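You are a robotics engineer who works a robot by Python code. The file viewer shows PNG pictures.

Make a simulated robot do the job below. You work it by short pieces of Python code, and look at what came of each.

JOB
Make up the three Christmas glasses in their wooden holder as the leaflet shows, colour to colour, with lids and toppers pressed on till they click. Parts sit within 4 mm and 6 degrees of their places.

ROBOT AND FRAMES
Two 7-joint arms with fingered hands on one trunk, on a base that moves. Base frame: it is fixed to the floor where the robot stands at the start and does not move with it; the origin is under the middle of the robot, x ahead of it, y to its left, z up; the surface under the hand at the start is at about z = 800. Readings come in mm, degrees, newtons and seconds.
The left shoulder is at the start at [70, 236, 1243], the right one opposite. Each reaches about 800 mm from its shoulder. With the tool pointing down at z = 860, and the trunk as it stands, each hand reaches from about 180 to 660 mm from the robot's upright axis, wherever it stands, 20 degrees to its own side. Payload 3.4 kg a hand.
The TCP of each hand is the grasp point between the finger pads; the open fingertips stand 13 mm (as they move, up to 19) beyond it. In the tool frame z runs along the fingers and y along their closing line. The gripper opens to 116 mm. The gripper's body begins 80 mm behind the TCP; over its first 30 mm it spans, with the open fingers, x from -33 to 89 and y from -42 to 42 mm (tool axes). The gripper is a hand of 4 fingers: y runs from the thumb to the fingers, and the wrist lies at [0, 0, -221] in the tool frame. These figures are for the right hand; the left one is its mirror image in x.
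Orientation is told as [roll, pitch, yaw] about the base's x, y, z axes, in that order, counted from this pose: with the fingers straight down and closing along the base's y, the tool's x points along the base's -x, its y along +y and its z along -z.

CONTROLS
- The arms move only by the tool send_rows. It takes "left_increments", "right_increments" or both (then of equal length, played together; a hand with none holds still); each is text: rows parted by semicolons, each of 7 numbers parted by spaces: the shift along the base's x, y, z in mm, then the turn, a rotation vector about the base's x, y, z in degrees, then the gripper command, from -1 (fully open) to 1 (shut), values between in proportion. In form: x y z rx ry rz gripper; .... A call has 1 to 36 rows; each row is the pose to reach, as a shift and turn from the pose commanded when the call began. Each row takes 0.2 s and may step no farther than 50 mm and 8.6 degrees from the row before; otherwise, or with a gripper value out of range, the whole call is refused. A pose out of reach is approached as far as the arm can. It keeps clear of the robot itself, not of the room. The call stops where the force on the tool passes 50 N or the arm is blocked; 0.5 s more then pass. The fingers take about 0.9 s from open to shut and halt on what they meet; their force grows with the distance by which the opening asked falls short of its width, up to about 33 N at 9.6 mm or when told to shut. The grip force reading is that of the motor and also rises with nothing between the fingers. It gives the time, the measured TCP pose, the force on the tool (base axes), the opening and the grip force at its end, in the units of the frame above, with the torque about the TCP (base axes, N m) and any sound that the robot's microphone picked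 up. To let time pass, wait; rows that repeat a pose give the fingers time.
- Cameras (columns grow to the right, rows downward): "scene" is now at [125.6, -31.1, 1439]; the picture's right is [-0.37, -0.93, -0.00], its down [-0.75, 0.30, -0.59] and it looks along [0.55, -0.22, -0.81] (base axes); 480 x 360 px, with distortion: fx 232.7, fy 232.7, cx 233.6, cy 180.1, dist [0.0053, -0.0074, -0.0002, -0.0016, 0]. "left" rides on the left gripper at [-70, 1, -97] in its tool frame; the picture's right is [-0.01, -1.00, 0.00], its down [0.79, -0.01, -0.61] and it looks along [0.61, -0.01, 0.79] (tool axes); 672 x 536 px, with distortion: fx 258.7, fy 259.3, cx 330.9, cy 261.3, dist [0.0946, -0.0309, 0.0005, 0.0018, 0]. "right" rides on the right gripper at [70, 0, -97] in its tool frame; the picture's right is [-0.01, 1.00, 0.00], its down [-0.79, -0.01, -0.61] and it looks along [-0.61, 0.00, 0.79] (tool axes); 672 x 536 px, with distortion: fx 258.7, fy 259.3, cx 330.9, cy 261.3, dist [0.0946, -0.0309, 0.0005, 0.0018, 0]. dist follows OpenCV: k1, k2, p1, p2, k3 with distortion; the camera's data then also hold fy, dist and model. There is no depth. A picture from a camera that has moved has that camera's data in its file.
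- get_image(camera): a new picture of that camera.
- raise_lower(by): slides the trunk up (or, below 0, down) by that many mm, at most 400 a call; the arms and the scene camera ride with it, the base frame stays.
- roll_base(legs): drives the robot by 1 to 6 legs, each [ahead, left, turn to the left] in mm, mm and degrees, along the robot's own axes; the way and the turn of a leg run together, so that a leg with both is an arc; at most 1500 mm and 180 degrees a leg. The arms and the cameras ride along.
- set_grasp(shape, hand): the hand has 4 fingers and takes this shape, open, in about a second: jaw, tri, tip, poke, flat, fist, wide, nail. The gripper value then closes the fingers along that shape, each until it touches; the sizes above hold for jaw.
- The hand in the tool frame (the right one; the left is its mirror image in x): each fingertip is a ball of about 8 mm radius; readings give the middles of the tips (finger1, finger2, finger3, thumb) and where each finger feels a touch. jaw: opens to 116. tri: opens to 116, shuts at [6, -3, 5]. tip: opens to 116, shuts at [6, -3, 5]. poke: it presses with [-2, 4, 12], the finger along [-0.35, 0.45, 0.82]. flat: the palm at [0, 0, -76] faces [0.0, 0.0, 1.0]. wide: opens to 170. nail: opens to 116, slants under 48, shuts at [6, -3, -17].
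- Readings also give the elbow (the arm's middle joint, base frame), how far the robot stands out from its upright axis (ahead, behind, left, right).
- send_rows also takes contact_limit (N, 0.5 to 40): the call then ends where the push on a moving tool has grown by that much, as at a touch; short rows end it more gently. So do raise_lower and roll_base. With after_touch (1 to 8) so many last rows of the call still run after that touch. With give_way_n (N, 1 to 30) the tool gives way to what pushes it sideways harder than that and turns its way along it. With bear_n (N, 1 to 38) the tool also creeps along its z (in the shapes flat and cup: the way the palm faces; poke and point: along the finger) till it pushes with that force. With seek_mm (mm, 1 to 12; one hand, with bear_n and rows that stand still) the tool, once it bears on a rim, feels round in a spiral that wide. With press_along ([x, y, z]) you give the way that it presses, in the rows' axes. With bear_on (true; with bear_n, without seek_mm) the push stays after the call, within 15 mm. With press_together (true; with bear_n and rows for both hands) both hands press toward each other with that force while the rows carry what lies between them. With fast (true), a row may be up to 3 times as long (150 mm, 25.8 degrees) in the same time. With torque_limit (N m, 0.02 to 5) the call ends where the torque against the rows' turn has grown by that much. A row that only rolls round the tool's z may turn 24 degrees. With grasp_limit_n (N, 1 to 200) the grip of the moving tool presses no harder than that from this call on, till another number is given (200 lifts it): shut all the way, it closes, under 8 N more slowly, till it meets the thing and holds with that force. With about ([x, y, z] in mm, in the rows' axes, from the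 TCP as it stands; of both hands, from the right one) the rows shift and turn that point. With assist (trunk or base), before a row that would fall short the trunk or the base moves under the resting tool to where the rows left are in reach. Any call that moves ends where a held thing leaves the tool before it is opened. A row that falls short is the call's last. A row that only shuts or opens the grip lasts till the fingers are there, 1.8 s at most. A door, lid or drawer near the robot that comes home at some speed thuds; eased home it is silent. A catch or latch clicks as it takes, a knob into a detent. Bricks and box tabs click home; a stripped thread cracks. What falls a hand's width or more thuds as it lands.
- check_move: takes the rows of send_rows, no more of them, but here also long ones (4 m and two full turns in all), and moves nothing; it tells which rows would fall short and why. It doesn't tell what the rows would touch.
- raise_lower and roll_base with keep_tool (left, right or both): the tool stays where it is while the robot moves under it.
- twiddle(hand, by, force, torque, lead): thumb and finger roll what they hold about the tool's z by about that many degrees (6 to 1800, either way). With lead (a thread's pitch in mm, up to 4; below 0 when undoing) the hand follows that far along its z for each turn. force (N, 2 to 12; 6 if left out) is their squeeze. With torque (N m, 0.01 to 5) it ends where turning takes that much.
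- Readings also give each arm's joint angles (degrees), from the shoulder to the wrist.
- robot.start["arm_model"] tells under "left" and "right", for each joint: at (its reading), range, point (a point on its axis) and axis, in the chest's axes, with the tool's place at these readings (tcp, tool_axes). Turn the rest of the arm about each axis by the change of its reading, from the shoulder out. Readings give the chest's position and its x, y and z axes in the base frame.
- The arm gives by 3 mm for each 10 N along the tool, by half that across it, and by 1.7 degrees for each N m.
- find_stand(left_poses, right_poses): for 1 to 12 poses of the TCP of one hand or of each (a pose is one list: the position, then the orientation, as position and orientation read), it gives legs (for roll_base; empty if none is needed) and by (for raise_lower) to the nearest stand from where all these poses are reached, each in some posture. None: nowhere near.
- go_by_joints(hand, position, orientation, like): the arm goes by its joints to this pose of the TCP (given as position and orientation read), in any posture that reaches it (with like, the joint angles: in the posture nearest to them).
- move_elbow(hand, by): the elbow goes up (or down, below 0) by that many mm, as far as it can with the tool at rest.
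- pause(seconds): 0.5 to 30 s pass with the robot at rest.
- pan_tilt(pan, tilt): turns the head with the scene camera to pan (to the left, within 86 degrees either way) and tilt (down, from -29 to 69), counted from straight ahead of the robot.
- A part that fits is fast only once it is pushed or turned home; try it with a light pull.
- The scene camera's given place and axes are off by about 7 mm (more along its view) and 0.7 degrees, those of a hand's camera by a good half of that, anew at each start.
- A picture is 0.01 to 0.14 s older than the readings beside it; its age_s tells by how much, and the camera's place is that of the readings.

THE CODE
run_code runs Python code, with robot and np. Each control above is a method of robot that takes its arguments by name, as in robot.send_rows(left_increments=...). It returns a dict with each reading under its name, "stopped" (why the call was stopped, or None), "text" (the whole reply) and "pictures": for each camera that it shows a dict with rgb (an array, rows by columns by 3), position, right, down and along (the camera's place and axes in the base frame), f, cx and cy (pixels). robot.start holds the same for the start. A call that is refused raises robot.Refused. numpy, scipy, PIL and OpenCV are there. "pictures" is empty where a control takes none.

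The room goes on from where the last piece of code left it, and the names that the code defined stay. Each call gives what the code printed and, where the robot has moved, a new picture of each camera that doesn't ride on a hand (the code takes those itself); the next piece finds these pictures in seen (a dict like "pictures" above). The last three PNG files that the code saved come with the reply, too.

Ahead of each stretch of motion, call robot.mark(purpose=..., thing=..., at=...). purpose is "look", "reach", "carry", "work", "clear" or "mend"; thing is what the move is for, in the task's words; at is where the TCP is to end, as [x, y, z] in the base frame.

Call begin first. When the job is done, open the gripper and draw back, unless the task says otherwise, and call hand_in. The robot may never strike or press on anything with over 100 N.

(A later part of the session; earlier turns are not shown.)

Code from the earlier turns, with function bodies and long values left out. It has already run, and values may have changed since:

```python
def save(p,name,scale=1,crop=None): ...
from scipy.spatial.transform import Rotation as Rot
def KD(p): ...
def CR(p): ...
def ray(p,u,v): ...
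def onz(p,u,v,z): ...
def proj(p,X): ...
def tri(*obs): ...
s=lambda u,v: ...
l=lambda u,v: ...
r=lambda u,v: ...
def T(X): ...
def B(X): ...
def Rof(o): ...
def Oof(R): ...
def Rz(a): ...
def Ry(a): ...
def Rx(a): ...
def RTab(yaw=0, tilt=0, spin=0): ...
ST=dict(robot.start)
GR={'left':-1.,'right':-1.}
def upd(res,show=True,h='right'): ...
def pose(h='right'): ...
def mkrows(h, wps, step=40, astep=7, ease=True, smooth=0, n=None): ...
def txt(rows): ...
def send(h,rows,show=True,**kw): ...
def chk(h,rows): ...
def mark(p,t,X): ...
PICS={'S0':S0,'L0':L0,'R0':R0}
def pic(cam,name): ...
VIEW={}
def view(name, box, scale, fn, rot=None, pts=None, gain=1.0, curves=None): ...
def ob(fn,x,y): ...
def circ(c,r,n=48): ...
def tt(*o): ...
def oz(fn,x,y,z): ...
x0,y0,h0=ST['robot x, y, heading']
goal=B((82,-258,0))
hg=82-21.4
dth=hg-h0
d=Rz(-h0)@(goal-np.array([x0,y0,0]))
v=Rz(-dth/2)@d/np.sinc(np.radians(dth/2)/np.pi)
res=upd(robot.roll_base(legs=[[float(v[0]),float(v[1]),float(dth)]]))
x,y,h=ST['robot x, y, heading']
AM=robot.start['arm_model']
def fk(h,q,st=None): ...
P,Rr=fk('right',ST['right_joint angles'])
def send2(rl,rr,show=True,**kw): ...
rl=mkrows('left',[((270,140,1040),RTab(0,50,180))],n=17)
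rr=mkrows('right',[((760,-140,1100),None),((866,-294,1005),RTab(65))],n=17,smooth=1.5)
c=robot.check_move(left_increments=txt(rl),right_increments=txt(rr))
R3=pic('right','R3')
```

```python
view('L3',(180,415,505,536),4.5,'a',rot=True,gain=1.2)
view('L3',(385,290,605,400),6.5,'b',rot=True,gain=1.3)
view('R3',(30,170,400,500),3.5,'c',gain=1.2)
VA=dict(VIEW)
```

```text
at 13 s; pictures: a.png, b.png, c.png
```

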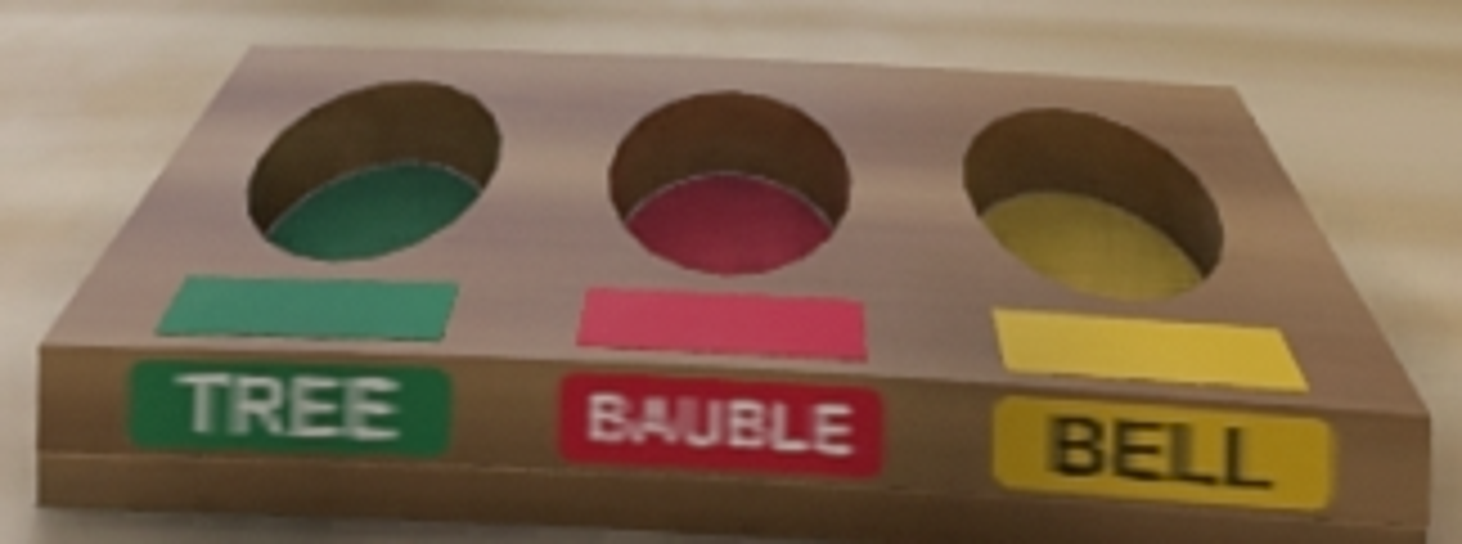

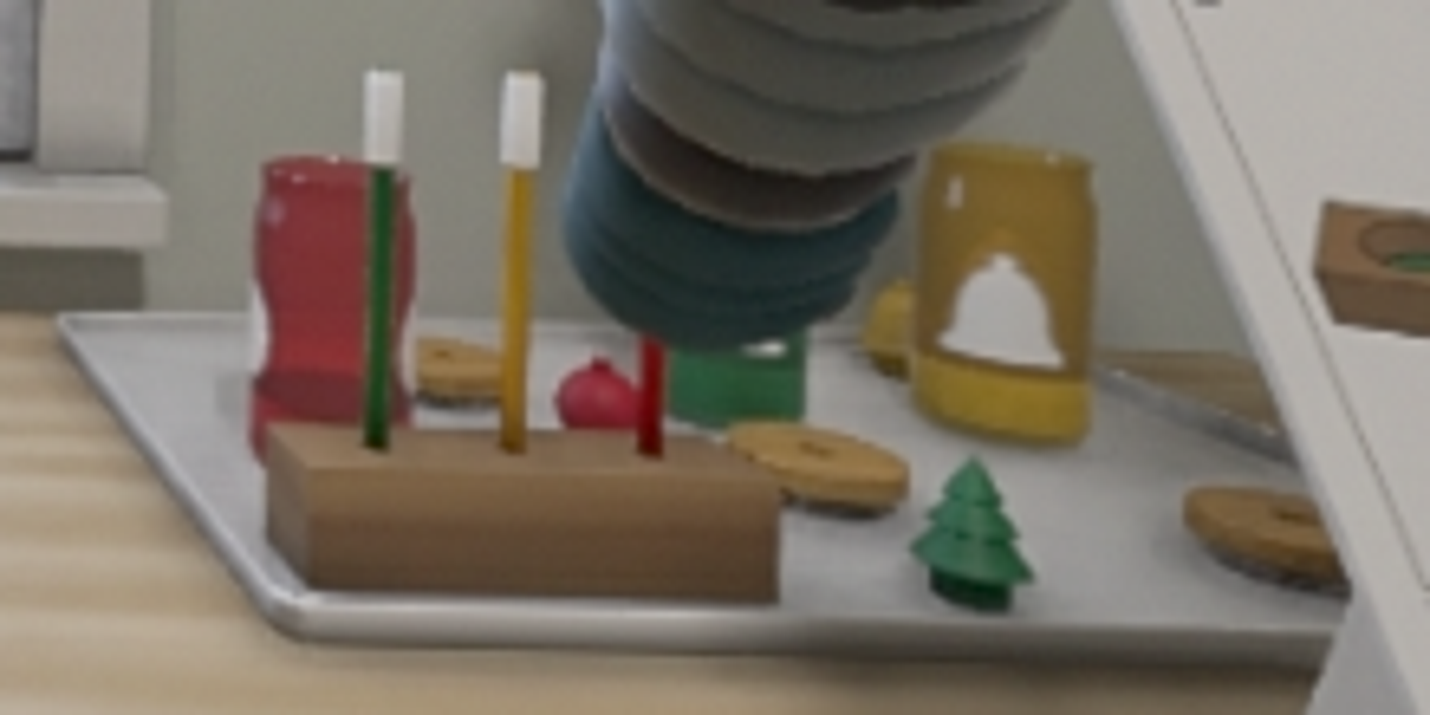

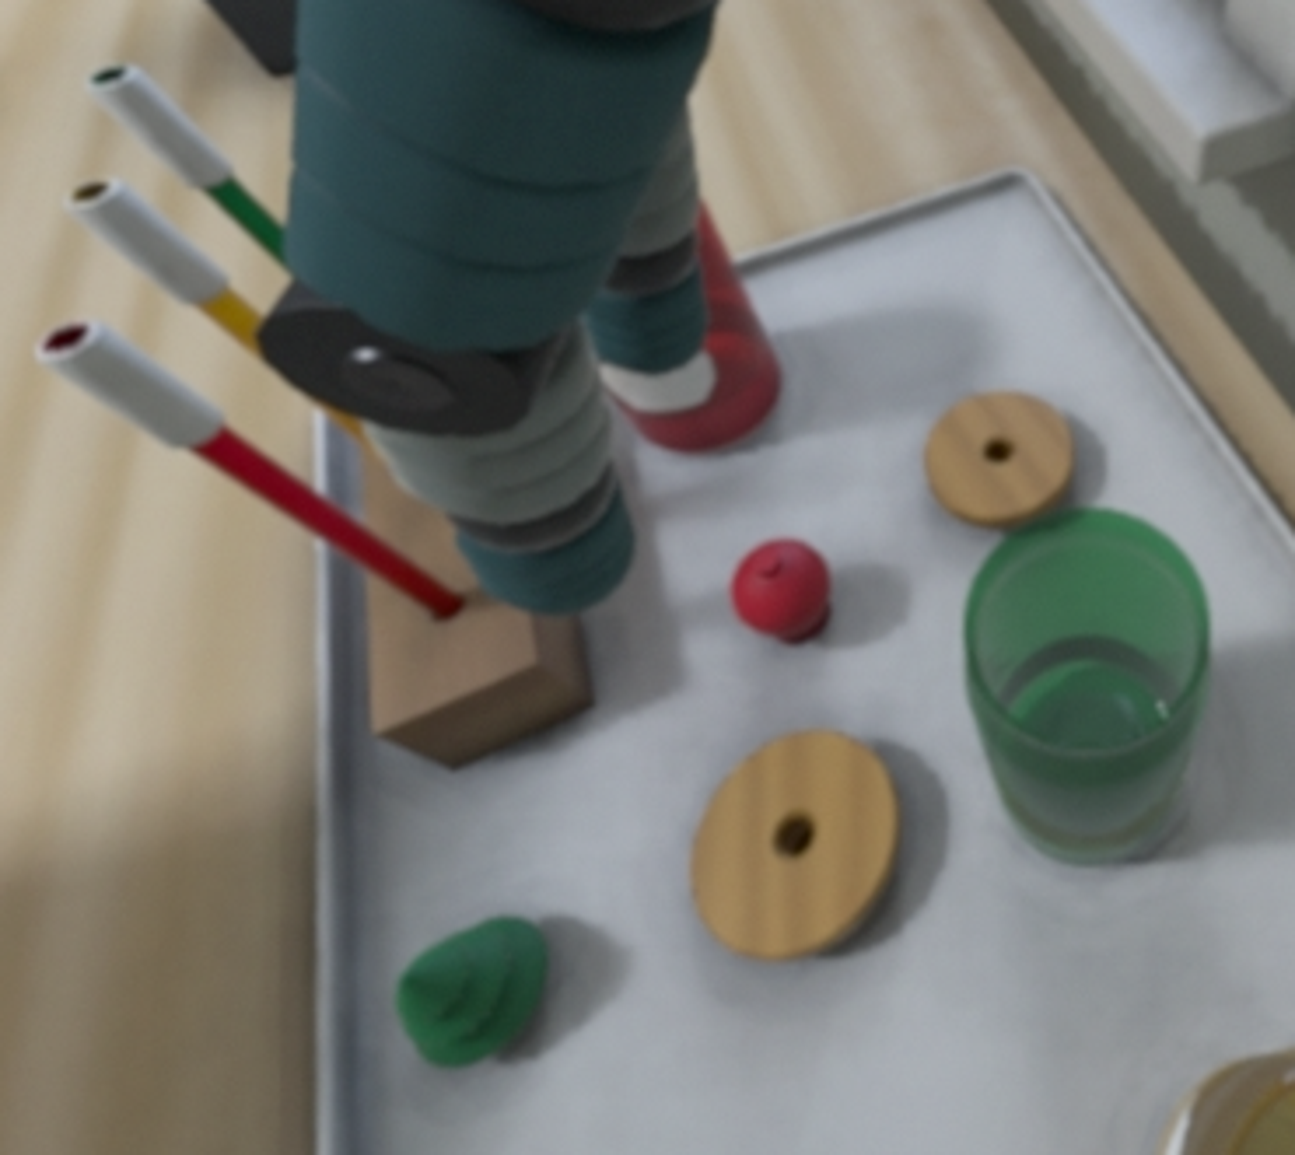

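```python
view('L0',(185,0,445,175),5,'d',gain=1.2)
view('R2',(170,350,320,536),6,'e',gain=1.1)
view('L2',(445,0,672,360),3.5,'f',gain=1.2)
```

```text
at 13 s; pictures: d.png, e.png, f.png
```

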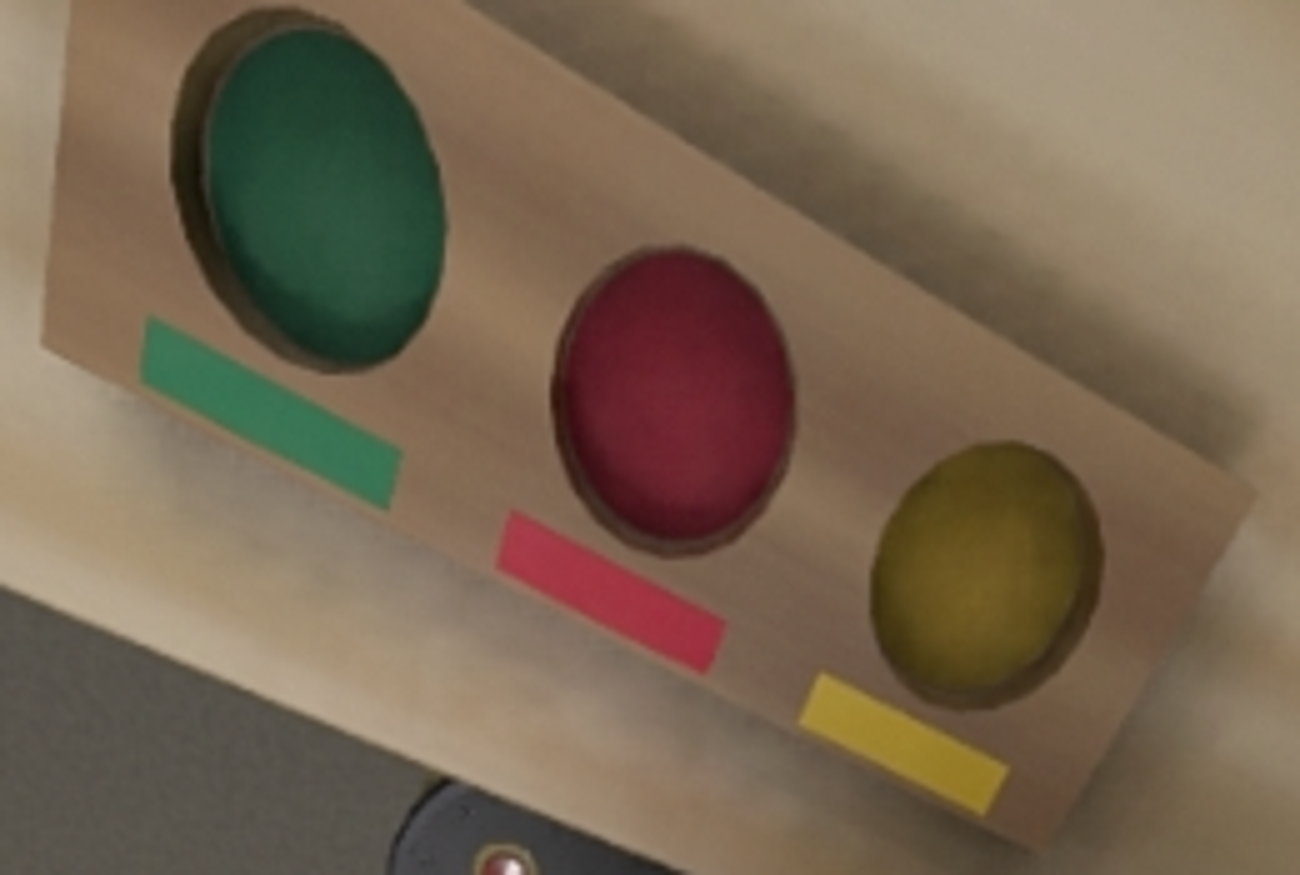

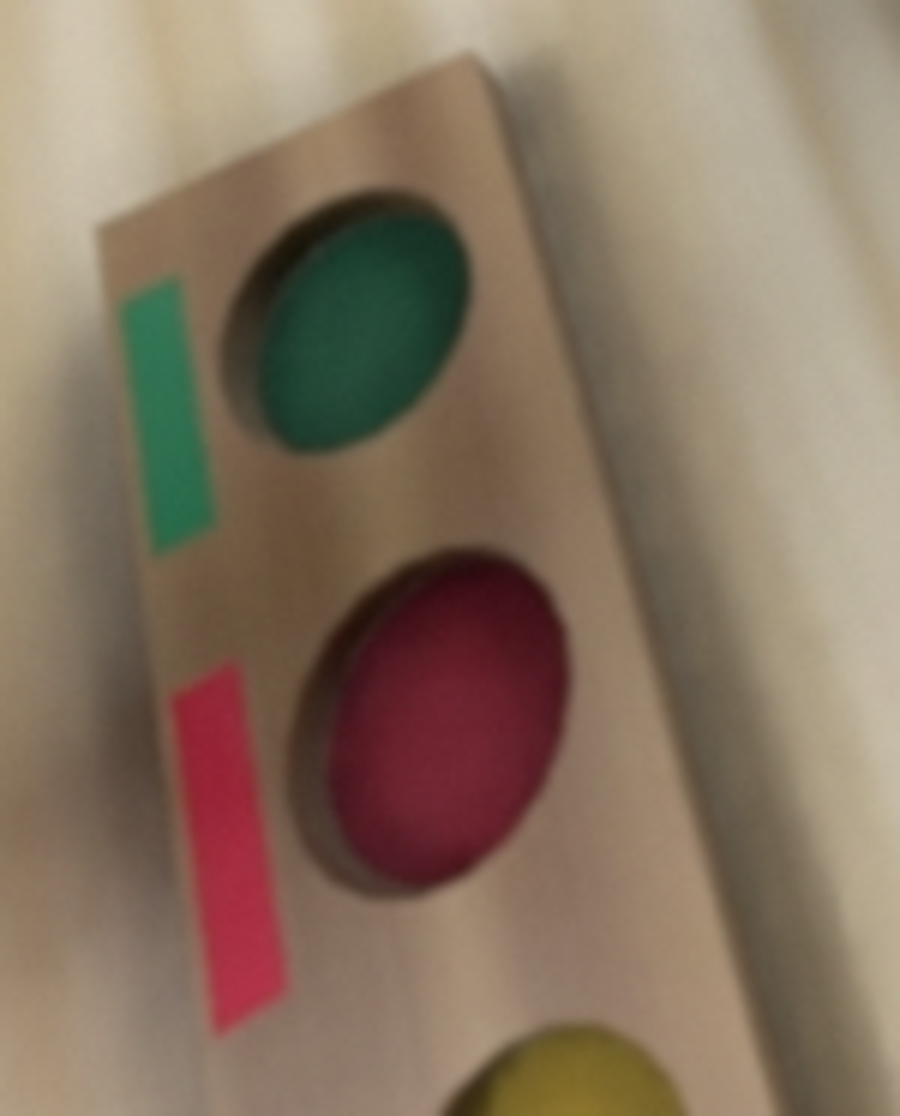

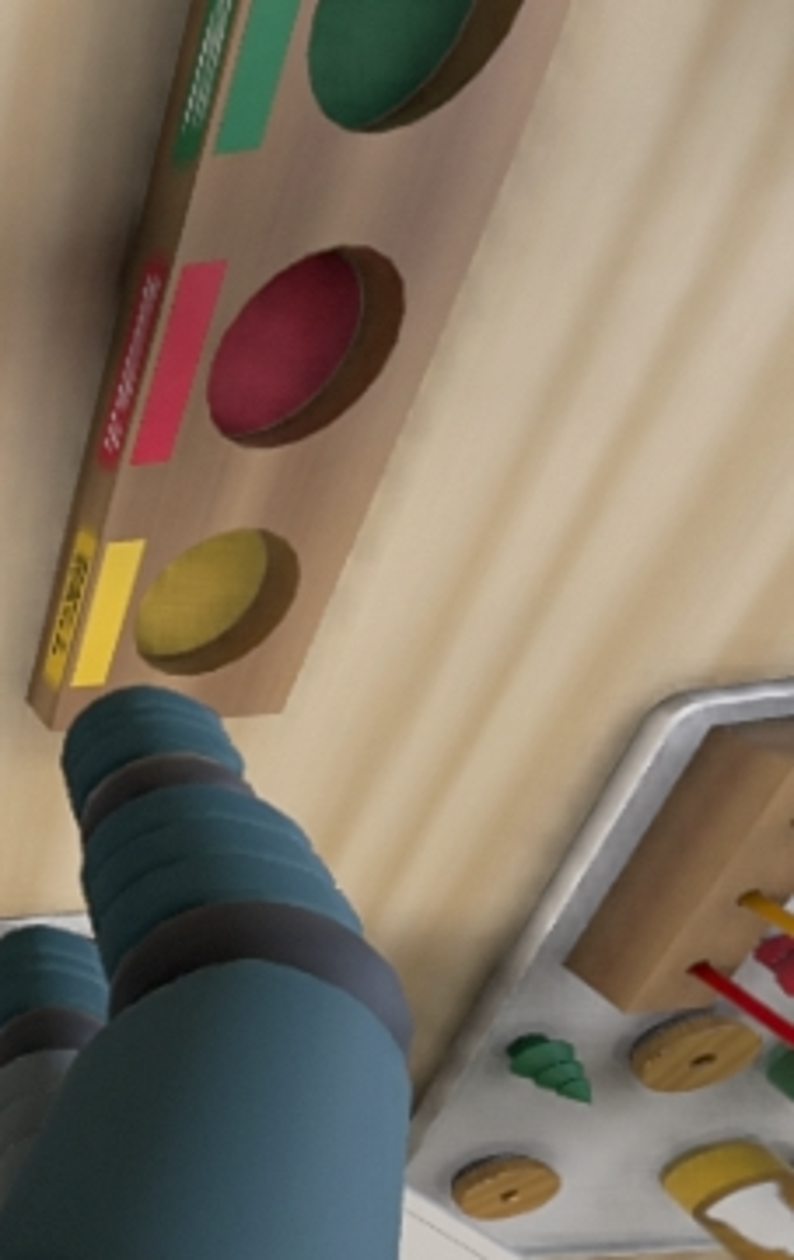

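```python
OBS=[]
def add(fn,d,sig=0.35):
    for k,(x,y) in d.items():
        p,u,v=ob(fn,x,y);OBS.append((VIEW[fn][0],k,u,v,sig))
add('a',dict(gBL=(188,277),gBR=(458,283),gFL=(157,333),gFR=(442,340),rBL=(587,288),rBR=(862,302),rFL=(577,345),rFR=(867,361),yBL=(994,309),yBR=(1279,329),yFL=(1006,369),yFR=(1309,391),hBL=(251,45),hBR=(1236,86),hFL=(39,346),hFR=(1431,415)))
add('d',dict(gBL=(150,315),gFL=(140,384),gBR=(404,452),gFR=(388,512),rBL=(513,509),rFL=(496,568),rBR=(727,622),rFR=(708,676),yBL=(822,672),yFL=(798,723),yBR=(1010,767),yFR=(986,817),hFL=(41,345),hBR=(1258,490),hFR=(1037,851)))
add('e',dict(gFL=(119,298),gBL=(180,273),gFR=(155,560),gBR=(217,527),rFL=(172,695),rBL=(240,660),rFR=(216,1040),rBR=(290,991),hFL=(96,230),hBL=(469,52)))
add('f',dict(gFR=(215,154),gBR=(262,150),rFL=(183,264),rBL=(228,260),rFR=(132,465),rBR=(168,462),yFL=(109,543),yBL=(146,539),yFR=(71,686),yBR=(103,684),hFR=(54,729),hBR=(282,712),srb=(697,969),lidB=(705,1061),lidC=(510,1195),tree=(591,1102),stFRb=(565,965),stFRt=(626,1013)),.45)
add('b',dict(sgt=(383,72),syt=(523,73),sgb=(376,447),syb=(512,449),srb=(650,454),tree=(975,455),lidB=(818,448),lidC=(1295,516),baub=(601,359),stFRt=(780,478),stFLt=(309,471)))
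add('c',dict(sgt=(110,76),syt=(92,194),srt=(67,339),srb=(448,606),lidA=(997,450),lidB=(794,834),stFRt=(377,736),stFRb=(454,770),stBRt=(536,666),baub=(770,565)),.45)
view('R1',(215,210,490,370),5,'x');add('x',dict(lidA=(487,246),lidB=(696,425),lidC=(1023,528),sgt=(55,374),syt=(217,367),srt=(378,361),sgb=(180,575),syb=(306,570),srb=(433,565),stFRt=(521,611),stFRb=(519,648),stFLt=(85,627),stBRt=(518,511)),.45)
view('S1',(235,85,375,175),10,'x');add('x',dict(lidA=(480,331),sgt=(316,303),syt=(460,302),srt=(606,300),sgb=(273,601),syb=(402,600),srb=(529,595)),.45)
view('R0',(40,260,250,395),6,'g');view('S4',(160,160,270,250),10,'h');view('S1',(130,190,250,250),10,'i')
```

```text
at 13 s; pictures: g.png, h.png, i.png
```

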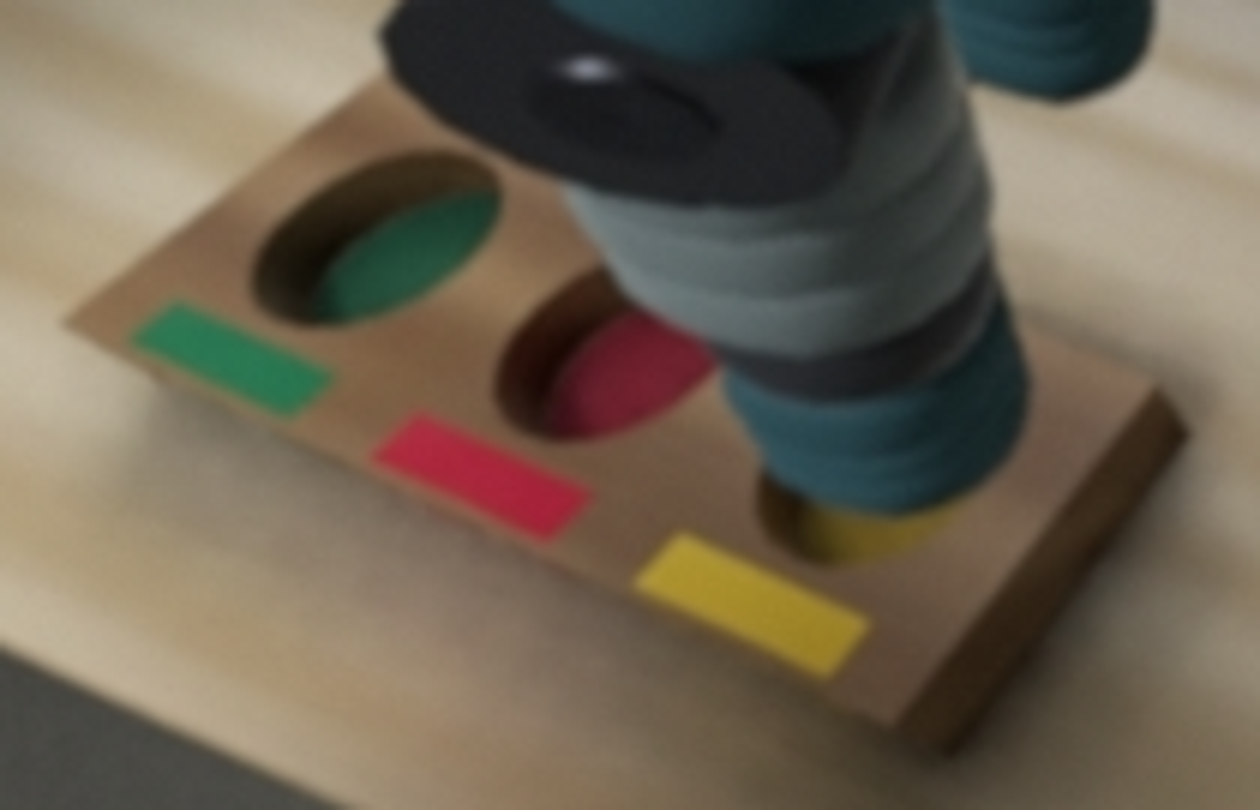

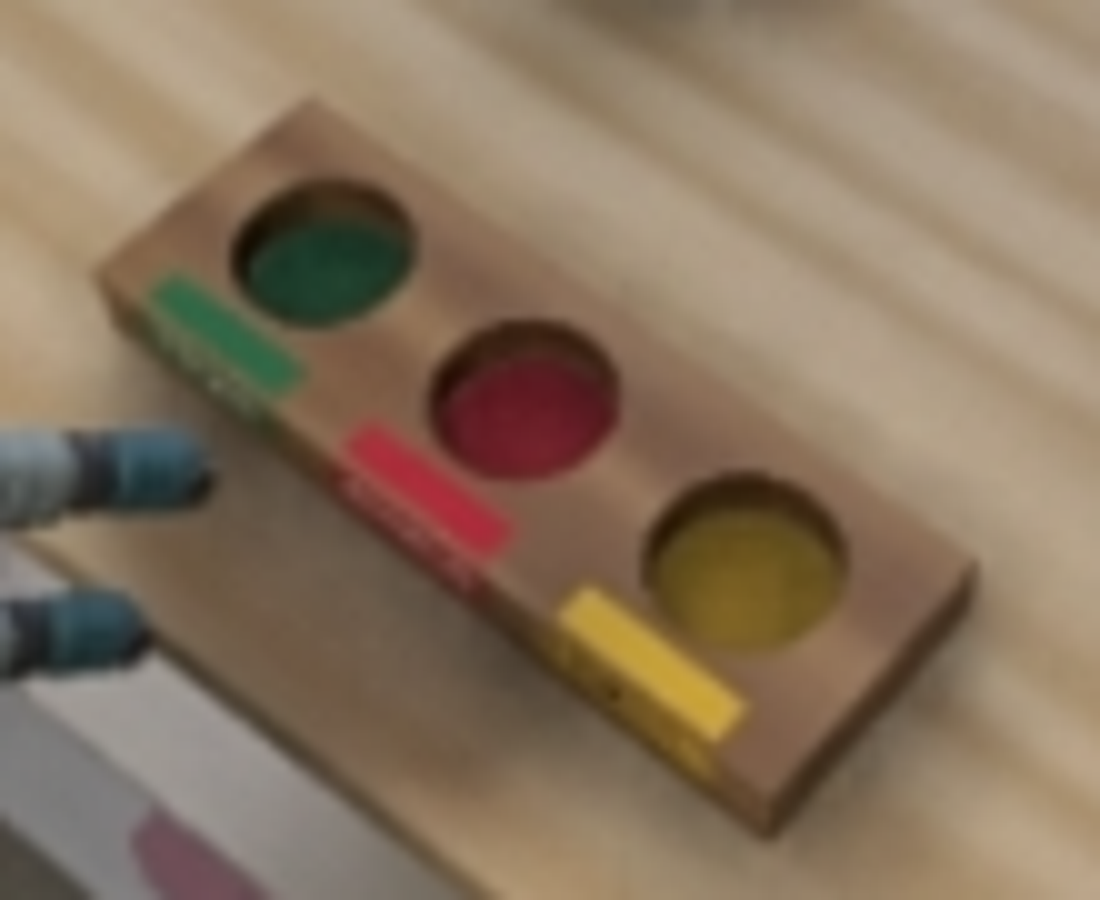

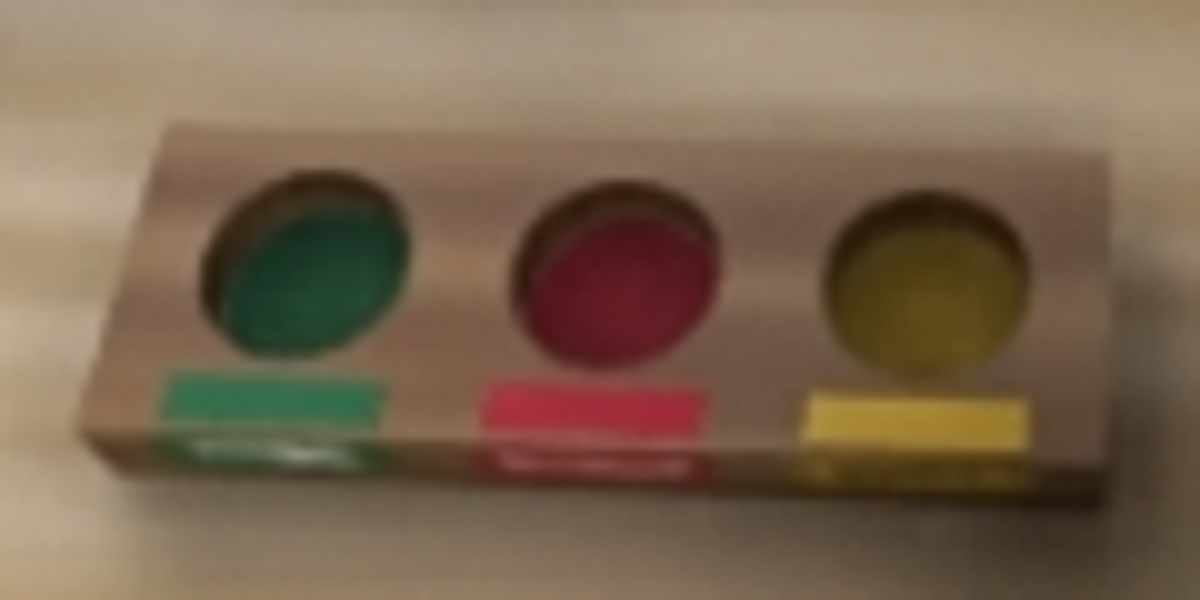

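```python
add('g',dict(gFL=(129,340),gBL=(178,298),gFR=(290,421),gBR=(338,376),rFL=(371,461),rBL=(420,412),rFR=(549,546),rBR=(597,495),yFL=(633,584),yBL=(682,532),yFR=(828,681),yBR=(873,624),hFL=(59,323),hFR=(892,726),hBR=(1158,385)),.4)
add('h',dict(hFL=(92,273),hBL=(313,93),hBR=(978,560),gBL=(176,271),gBR=(308,369),rBL=(373,421),rBR=(519,526),yBL=(590,585),yBR=(749,706),yFL=(557,618),yFR=(718,745)),.4)
add('i',dict(hFL=(75,425),hBL=(170,119),hBR=(1112,152),gBL=(170,371),gBR=(388,380),rBL=(485,384),rBR=(710,392),yBL=(807,393),yBR=(1032,400),yFL=(802,441),yFR=(1030,450)),.4)
for n,c in dict(S0='scene',L0='left',R0='right').items(): PICS[n]=dict(PICS[n],cam=c)
for p in PICS.values():
    if 'raw' not in p: p['raw']=(np.array(p['position'],float),CR(p))
from scipy.optimize import least_squares
def orth(R): U,_,V=np.linalg.svd(R);return U@V
def campose(p,m,e=np.zeros(6)):
    o,R=p['raw'];R=orth(R)
    return o+R@(m[:3]+e[:3]),R@Rot.from_rotvec(np.radians(m[3:]+e[3:])).as_matrix()
def pj(p,o,R,X):
    c=(X-o)@R;x=c[...,0]/c[...,2];y=c[...,1]/c[...,2];k1,k2,p1,p2,k3=p['dist'];r2=x*x+y*y;g=1+k1*r2+k2*r2*r2
    return np.stack([p['f']*(x*g+2*p1*x*y+p2*(r2+2*x*x))+p['cx'],p['fy']*(y*g+p1*(r2+2*y*y)+2*p2*x*y)+p['cy']],-1)
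MNT={c:np.zeros(6) for c in('left','right','scene')}
def setpose(p,e=np.zeros(6)):
    o,R=campose(p,MNT[p['cam']],e);p['position']=o;p['right'],p['down'],p['along']=R.T
def bundle(extra=None,verbose=True):
    keys=sorted({o[1] for o in OBS});keys=[k for k in keys if sum(o[1]==k for o in OBS)>1]
    obs=[o for o in OBS if o[1] in keys];names=sorted({o[0] for o in obs});cams=['left','right','scene']
    X0=np.array([tri(*[(PICS[o[0]],o[2],o[3]) for o in obs if o[1]==k])[0] for k in keys])
    by={n:[o for o in obs if o[0]==n] for n in names}
    idx={n:[keys.index(o[1]) for o in by[n]] for n in names};uv={n:np.array([o[2:4] for o in by[n]]) for n in names};sg={n:np.array([o[4] for o in by[n]]) for n in names}
    def unp(x): return x[:18].reshape(3,6),x[18:18+6*len(names)].reshape(-1,6),x[18+6*len(names):].reshape(-1,3)
    hp=[i for i,k in enumerate(keys) if len(k)==3 and k[0] in 'gryh' and k[1] in 'FB']
    def f(x):
        M,E,X=unp(x);out=[(M/np.array([[3,3,3,.35,.35,.35]]*2+[[5,5,7,.6,.6,.6]])).ravel(),(E/np.array([.5,.5,.5,.1,.1,.1])).ravel()]
        for j,n in enumerate(names):
            p=PICS[n];o,R=campose(p,M[cams.index(p['cam'])],E[j])
            out.append(((pj(p,o,R,X[idx[n]])-uv[n])/sg[n][:,None]).ravel())
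        out.append((X[hp,2]-X[hp,2].mean())/.2)
        if extra: out.append(extra(M,dict(zip(keys,X))))
        return np.concatenate(out)
    sol=least_squares(f,np.r_[np.concatenate([MNT[c] for c in cams]),np.zeros(6*len(names)),X0.ravel()],loss='soft_l1',f_scale=2)
    M,E,X=unp(sol.x);sd=np.sqrt(np.diag(np.linalg.inv(sol.jac.T@sol.jac)))
    for i,c in enumerate(cams): MNT[c]=M[i].copy();print(c,M[i].round(2),sd[6*i:6*i+6].round(2))
    for p in PICS.values(): setpose(p)
    for j,n in enumerate(names):
        setpose(PICS[n],E[j]);e=pj(PICS[n],PICS[n]['position'],CR(PICS[n]),X[idx[n]])-uv[n]
        if verbose: print(n,E[j].round(2),'rms',np.sqrt((e**2).mean()).round(2),[(by[n][i][1],e[i].round(1)) for i in range(len(e)) if np.abs(e[i]).max()>1])
    return {k:T(x) for k,x in zip(keys,X)}
np.set_printoptions(precision=2,suppress=True,linewidth=160)
PT=bundle()
for k,v in PT.items(): print(k,v.round(1))
def pic(cam,name):
    p=dict(robot.get_image(camera=cam)['pictures'][cam]);p['st']={k:v for k,v in ST.items() if k not in('text','pictures','arm_model')};p['cam']=cam
    p['raw']=(np.array(p['position'],float),CR(p));setpose(p);PICS[name]=p;return p
```

```text
left [ 0.08 -0.17 -4.52 -0.2  -0.06 -0.32] [0.7  1.62 1.09 0.14 0.11 0.09]
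right [ 0.32  3.16 -2.19  0.18  0.33 -0.09] [1.26 1.68 1.68 0.18 0.14 0.13]
scene [ 1.32  1.74 11.1  -0.13  0.03 -0.13] [2.74 2.99 2.03 0.24 0.22 0.16]
L0 [-0.09  0.12 -0.   -0.03 -0.01  0.01] rms 0.25 []
L2 [ 0.27  0.14 -0.06  0.03 -0.02 -0.01] rms 0.32 []
L3 [-0.17 -0.27 -0.04 -0.02  0.03 -0.03] rms 0.19 []
R0 [ 0.22 -0.2  -0.02  0.07  0.04 -0.07] rms 0.21 []
R1 [-0.12 -0.09  0.09 -0.   -0.01 -0.04] rms 0.32 []
R2 [-0.01  0.27  0.12 -0.1  -0.01  0.02] rms 0.29 []
R3 [-0.07  0.11 -0.26  0.04  0.01  0.08] rms 0.17 []
S1 [ 0.03  0.12 -0.01 -0.05  0.   -0.01] rms 0.21 []
S4 [-0.01 -0.11  0.05  0.05  0.    0.  ] rms 0.19 []
baub [ 800.5 -205.4  846.3]
gBL [405.4 253.4 835.2]
gBR [402.9 193.4 835.3]
gFL [391.7 253.8 835.2]
gFR [389.3 194.1 835.2]
hBL [484.5 271.8 835.2]
hBR [474.5  -7.2 835.1]
hFL [389.3 275.9 835. ]
hFR [378.8  -3.  835.1]
lidA [ 882.  -182.6  821.5]
lidB [ 785.  -274.4  821.8]
lidC [ 736.4 -398.8  821.4]
rBL [402.  165.4 835.2]
rBR [399.7 105.5 835.1]
rFL [388.2 166.1 835.1]
rFR [385.8 106.  835.2]
sgb [710.8 -85.5 842.4]
sgt [711.5 -85.7 968.2]
srb [ 713.4 -175.4  842.9]
srt [ 714.4 -175.5  968.5]
stBRt [ 734.3 -205.2  842.7]
stFLt [692.3 -56.8 840.9]
stFRb [ 695.4 -205.6  804.7]
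stFRt [ 695.7 -206.6  842.8]
syb [ 711.4 -130.2  843.1]
syt [ 712.9 -130.9  968.2]
tree [ 704.6 -271.5  849.3]
yBL [398.7  77.4 835.2]
yBR [396.5  17.5 835.2]
yFL [384.7  78.2 835.2]
yFR [382.4  18.  835.2]
at 13 s; pictures: none, as the robot has not moved
```

```python
from scipy.ndimage import map_coordinates, gaussian_filter
def PJ(p,XT): return pj(p,np.array(p['position']),CR(p),B(XT))
def edges(name,C,rng=3.,closed=True,thr=3.):
    # C: dense 3D curve (table frame). returns edge pixels found along normals
    p=PICS[name];img=gaussian_filter(p['rgb'].astype(float),(.6,.6,0));q=PJ(p,C)
    t=np.gradient(q,axis=0);n=np.c_[t[:,1],-t[:,0]];n/=np.linalg.norm(n,axis=1)[:,None]
    ss=np.arange(-rng,rng+.01,.1);out=[]
    for i in range(len(q)):
        P=q[i]+ss[:,None]*n[i]
        if P.min()<1 or P[:,0].max()>img.shape[1]-2 or P[:,1].max()>img.shape[0]-2: continue
        v=np.stack([map_coordinates(img[...,c],[P[:,1],P[:,0]],order=1) for c in range(3)],1)
        g=np.linalg.norm(gaussian_filter(np.gradient(v,axis=0),(4,0),mode='nearest'),axis=1)*10
        k=g.argmax()
        if 1<k<len(ss)-2 and g[k]>thr: out.append(P[k])
    return np.array(out).reshape(-1,2)
def arc(c,r,a0=0,a1=360,n=60):
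    a=np.radians(np.linspace(a0,a1,n));return np.array(c,float)+np.c_[r*np.cos(a),r*np.sin(a),0*a]
def dist2curve(E,q):
    A=q[:-1];D=q[1:]-A;t=np.clip(((E[:,None]-A)*D).sum(-1)/(D*D).sum(-1),0,1);d=E[:,None]-(A+t[...,None]*D);k=(d**2).sum(-1).argmin(1);i=np.arange(len(E))
    Dn=D[k]/np.linalg.norm(D[k],axis=1)[:,None];return d[i,k][:,0]*Dn[:,1]-d[i,k][:,1]*Dn[:,0]
def fitcirc(views,c,r,fixz=True,fixr=False,rng=3,it=2,pts=None,thr=3.):
    x=np.r_[c,r].astype(float);x0=x.copy()
    for _ in range(it):
        Es=[(v[0],edges(v[0],arc(x[:3],x[3],*v[1:]),rng,thr=thr)) for v in [(w,) if isinstance(w,str) else w for w in views]]+(pts or [])
        def f(y): return np.concatenate([dist2curve(E,PJ(PICS[n],arc(y[:3],y[3],n=180))) for n,E in Es if len(E)]+[[(y[2]-x0[2])*(100 if fixz else 0.01),(y[3]-x0[3])*(100 if fixr else 0.01)]])
        sol=least_squares(f,x,loss='cauchy',f_scale=.4);x=sol.x;rng=max(1.5,rng*.6)
    print('circle',x.round(2),'n',[len(E) for n,E in Es],'med',np.median(np.abs(sol.fun)).round(2));return x
hd=Rz(-2.15)
HOLE={}
for k,dw in zip('gry',(88,0,-88)):
    c=np.array([431.8,134.4,835.1])+hd@np.array([7,dw,0])
    for vs in (['L0'],['L3'],['R2'] if k!='y' else ['L2'],['L0','L3']+(['R2'] if k!='y' else ['L2'])):
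        x=fitcirc(vs,c,29.5,rng=4,it=3)
    HOLE[k]=x
def toolpts(p,pts,h='right'):
    st=p['st'];return T(np.array(st[h+'_position'])+np.array(pts)@Rof(st[h+'_orientation']).T)
def ballsil(p,c,r):
    o=T(p['position']);d=c-o;L=np.linalg.norm(d);d/=L;a=np.cross(d,[0,0,1.]);a/=np.linalg.norm(a);b=np.cross(d,a);t=np.linspace(0,2*np.pi,40)
    return c-d*r*r/L+r*np.sqrt(1-r*r/L/L)*(np.outer(np.cos(t),a)+np.outer(np.sin(t),b))
tips=toolpts(R3,R3['st']['right_fingertips'])
view('R3',(140,220,540,430),3.5,'a',gain=1.3,curves=[ballsil(R3,c,8) for c in tips])
view('R3',(285,300,400,430),8,'b',gain=1.2)
view('L3',(180,415,505,536),4.5,'c',rot=True,gain=1.2,curves=[circ(x[:3],x[3]) for x in HOLE.values()]+[circ(x[:3]-[0,0,22],x[3]) for x in HOLE.values()])
```

```text
circle [439.31 222.26 835.1   29.88] n [55] med 0.1
circle [439.   222.08 835.1   29.86] n [60] med 0.09
circle [439.05 222.18 835.1   29.54] n [57] med 0.12
circle [439.15 222.21 835.1   29.81] n [56, 60, 57] med 0.12
circle [435.76 134.28 835.1   29.87] n [60] med 0.1
circle [435.61 134.14 835.1   29.82] n [60] med 0.1
circle [435.76 134.19 835.1   29.64] n [60] med 0.1
circle [435.73 134.21 835.1   29.79] n [60, 60, 60] med 0.1
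circle [432.55  46.13 835.1   29.99] n [60] med 0.1
circle [432.26  46.34 835.1   29.86] n [60] med 0.1
circle [432.26  46.34 835.1   29.86] n [60] med 0.11
circle [432.4   46.26 835.1   29.91] n [60, 60, 60] med 0.1
at 13 s; pictures: a.png, b.png, c.png
```

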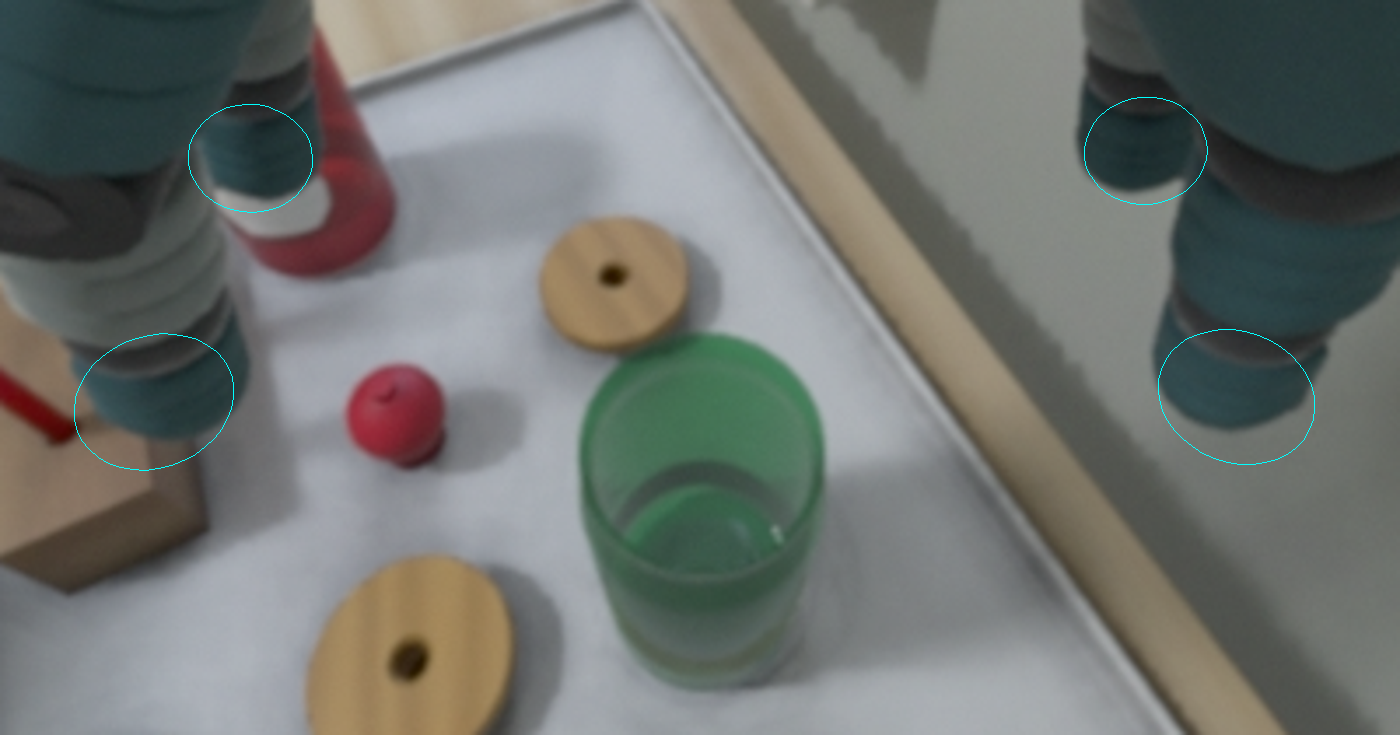

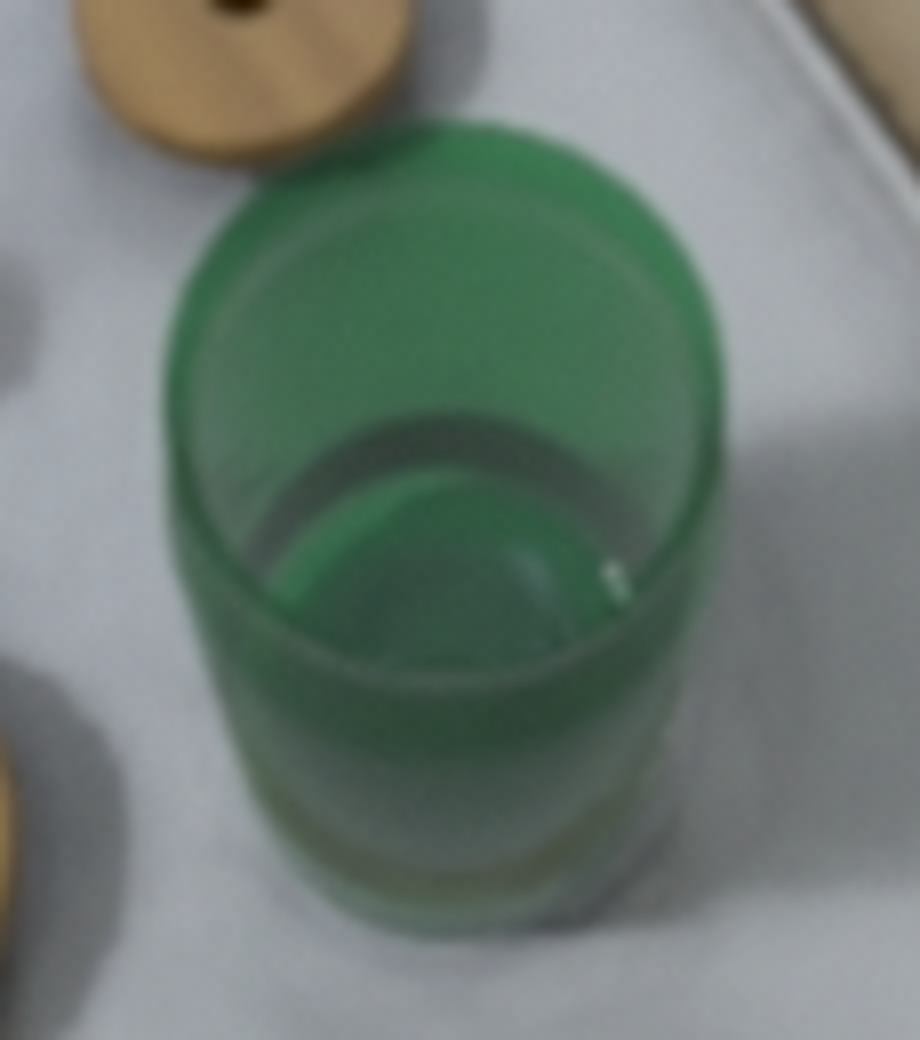

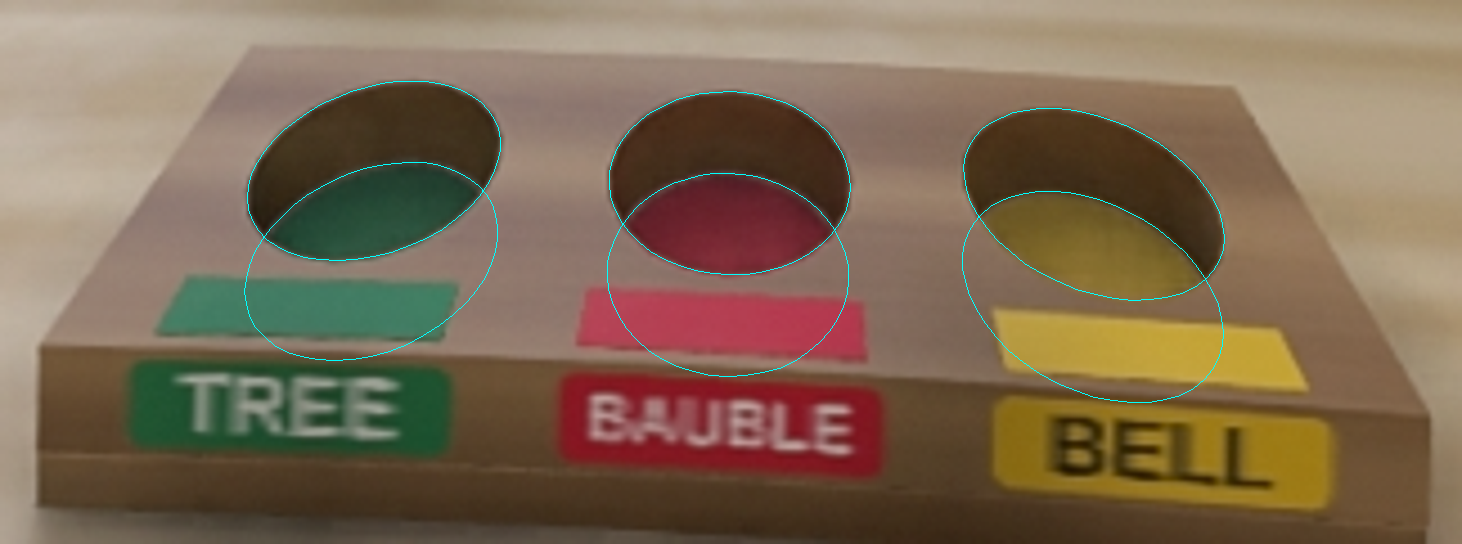

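```python
def px(fn,L): return (VIEW[fn][0],np.array([ob(fn,*q)[1:] for q in L]))
e1=px('b',[(165,390),(190,280),(250,195),(450,118),(560,140),(660,220),(715,320),(725,400)])
view('R1',(215,210,490,370),5,'x')
e2=px('x',[(672,98),(690,74),(735,62),(780,74),(803,100)])
GG=fitcirc([],(866,-291,920),26,fixz=False,pts=[e1,e2],it=1)
GG=fitcirc([('R3',-35,165),('R1',-80,70)],GG[:3],GG[3],fixz=False,rng=2)
GY=fitcirc([('R1',-100,60)],(862,-399,GG[2]),GG[3],fixr=True,rng=3)
GRd=fitcirc([('R1',-60,110),('S4',-60,110)],(793,-100,GG[2]),GG[3],fixr=True,rng=3)
def gl(c,R=28.3): return [circ(c[:3],c[3]),circ((c[0],c[1],c[2]-14),R),circ((c[0],c[1],808),R)]
view('R1',(225,210,450,330),6,'a',gain=1.3,curves=gl(GG)+gl(GY)+gl(GRd))
view('L3',(410,300,570,370),9,'b',rot=True,gain=1.3,curves=gl(GG)+gl(GY)+gl(GRd))
view('R3',(285,300,500,536),5,'c',gain=1.2,curves=gl(GG)+gl(GY))
```

```text
circle [ 868.81 -289.31  918.62   26.26] n [8, 5] med 0.1
circle [ 868.89 -289.19  916.86   26.72] n [55, 58] med 0.2
circle [ 865.75 -398.48  916.86   26.72] n [49] med 0.11
circle [ 791.89 -100.27  916.86   26.72] n [60, 60] med 0.2
at 13 s; pictures: a.png, b.png, c.png
```

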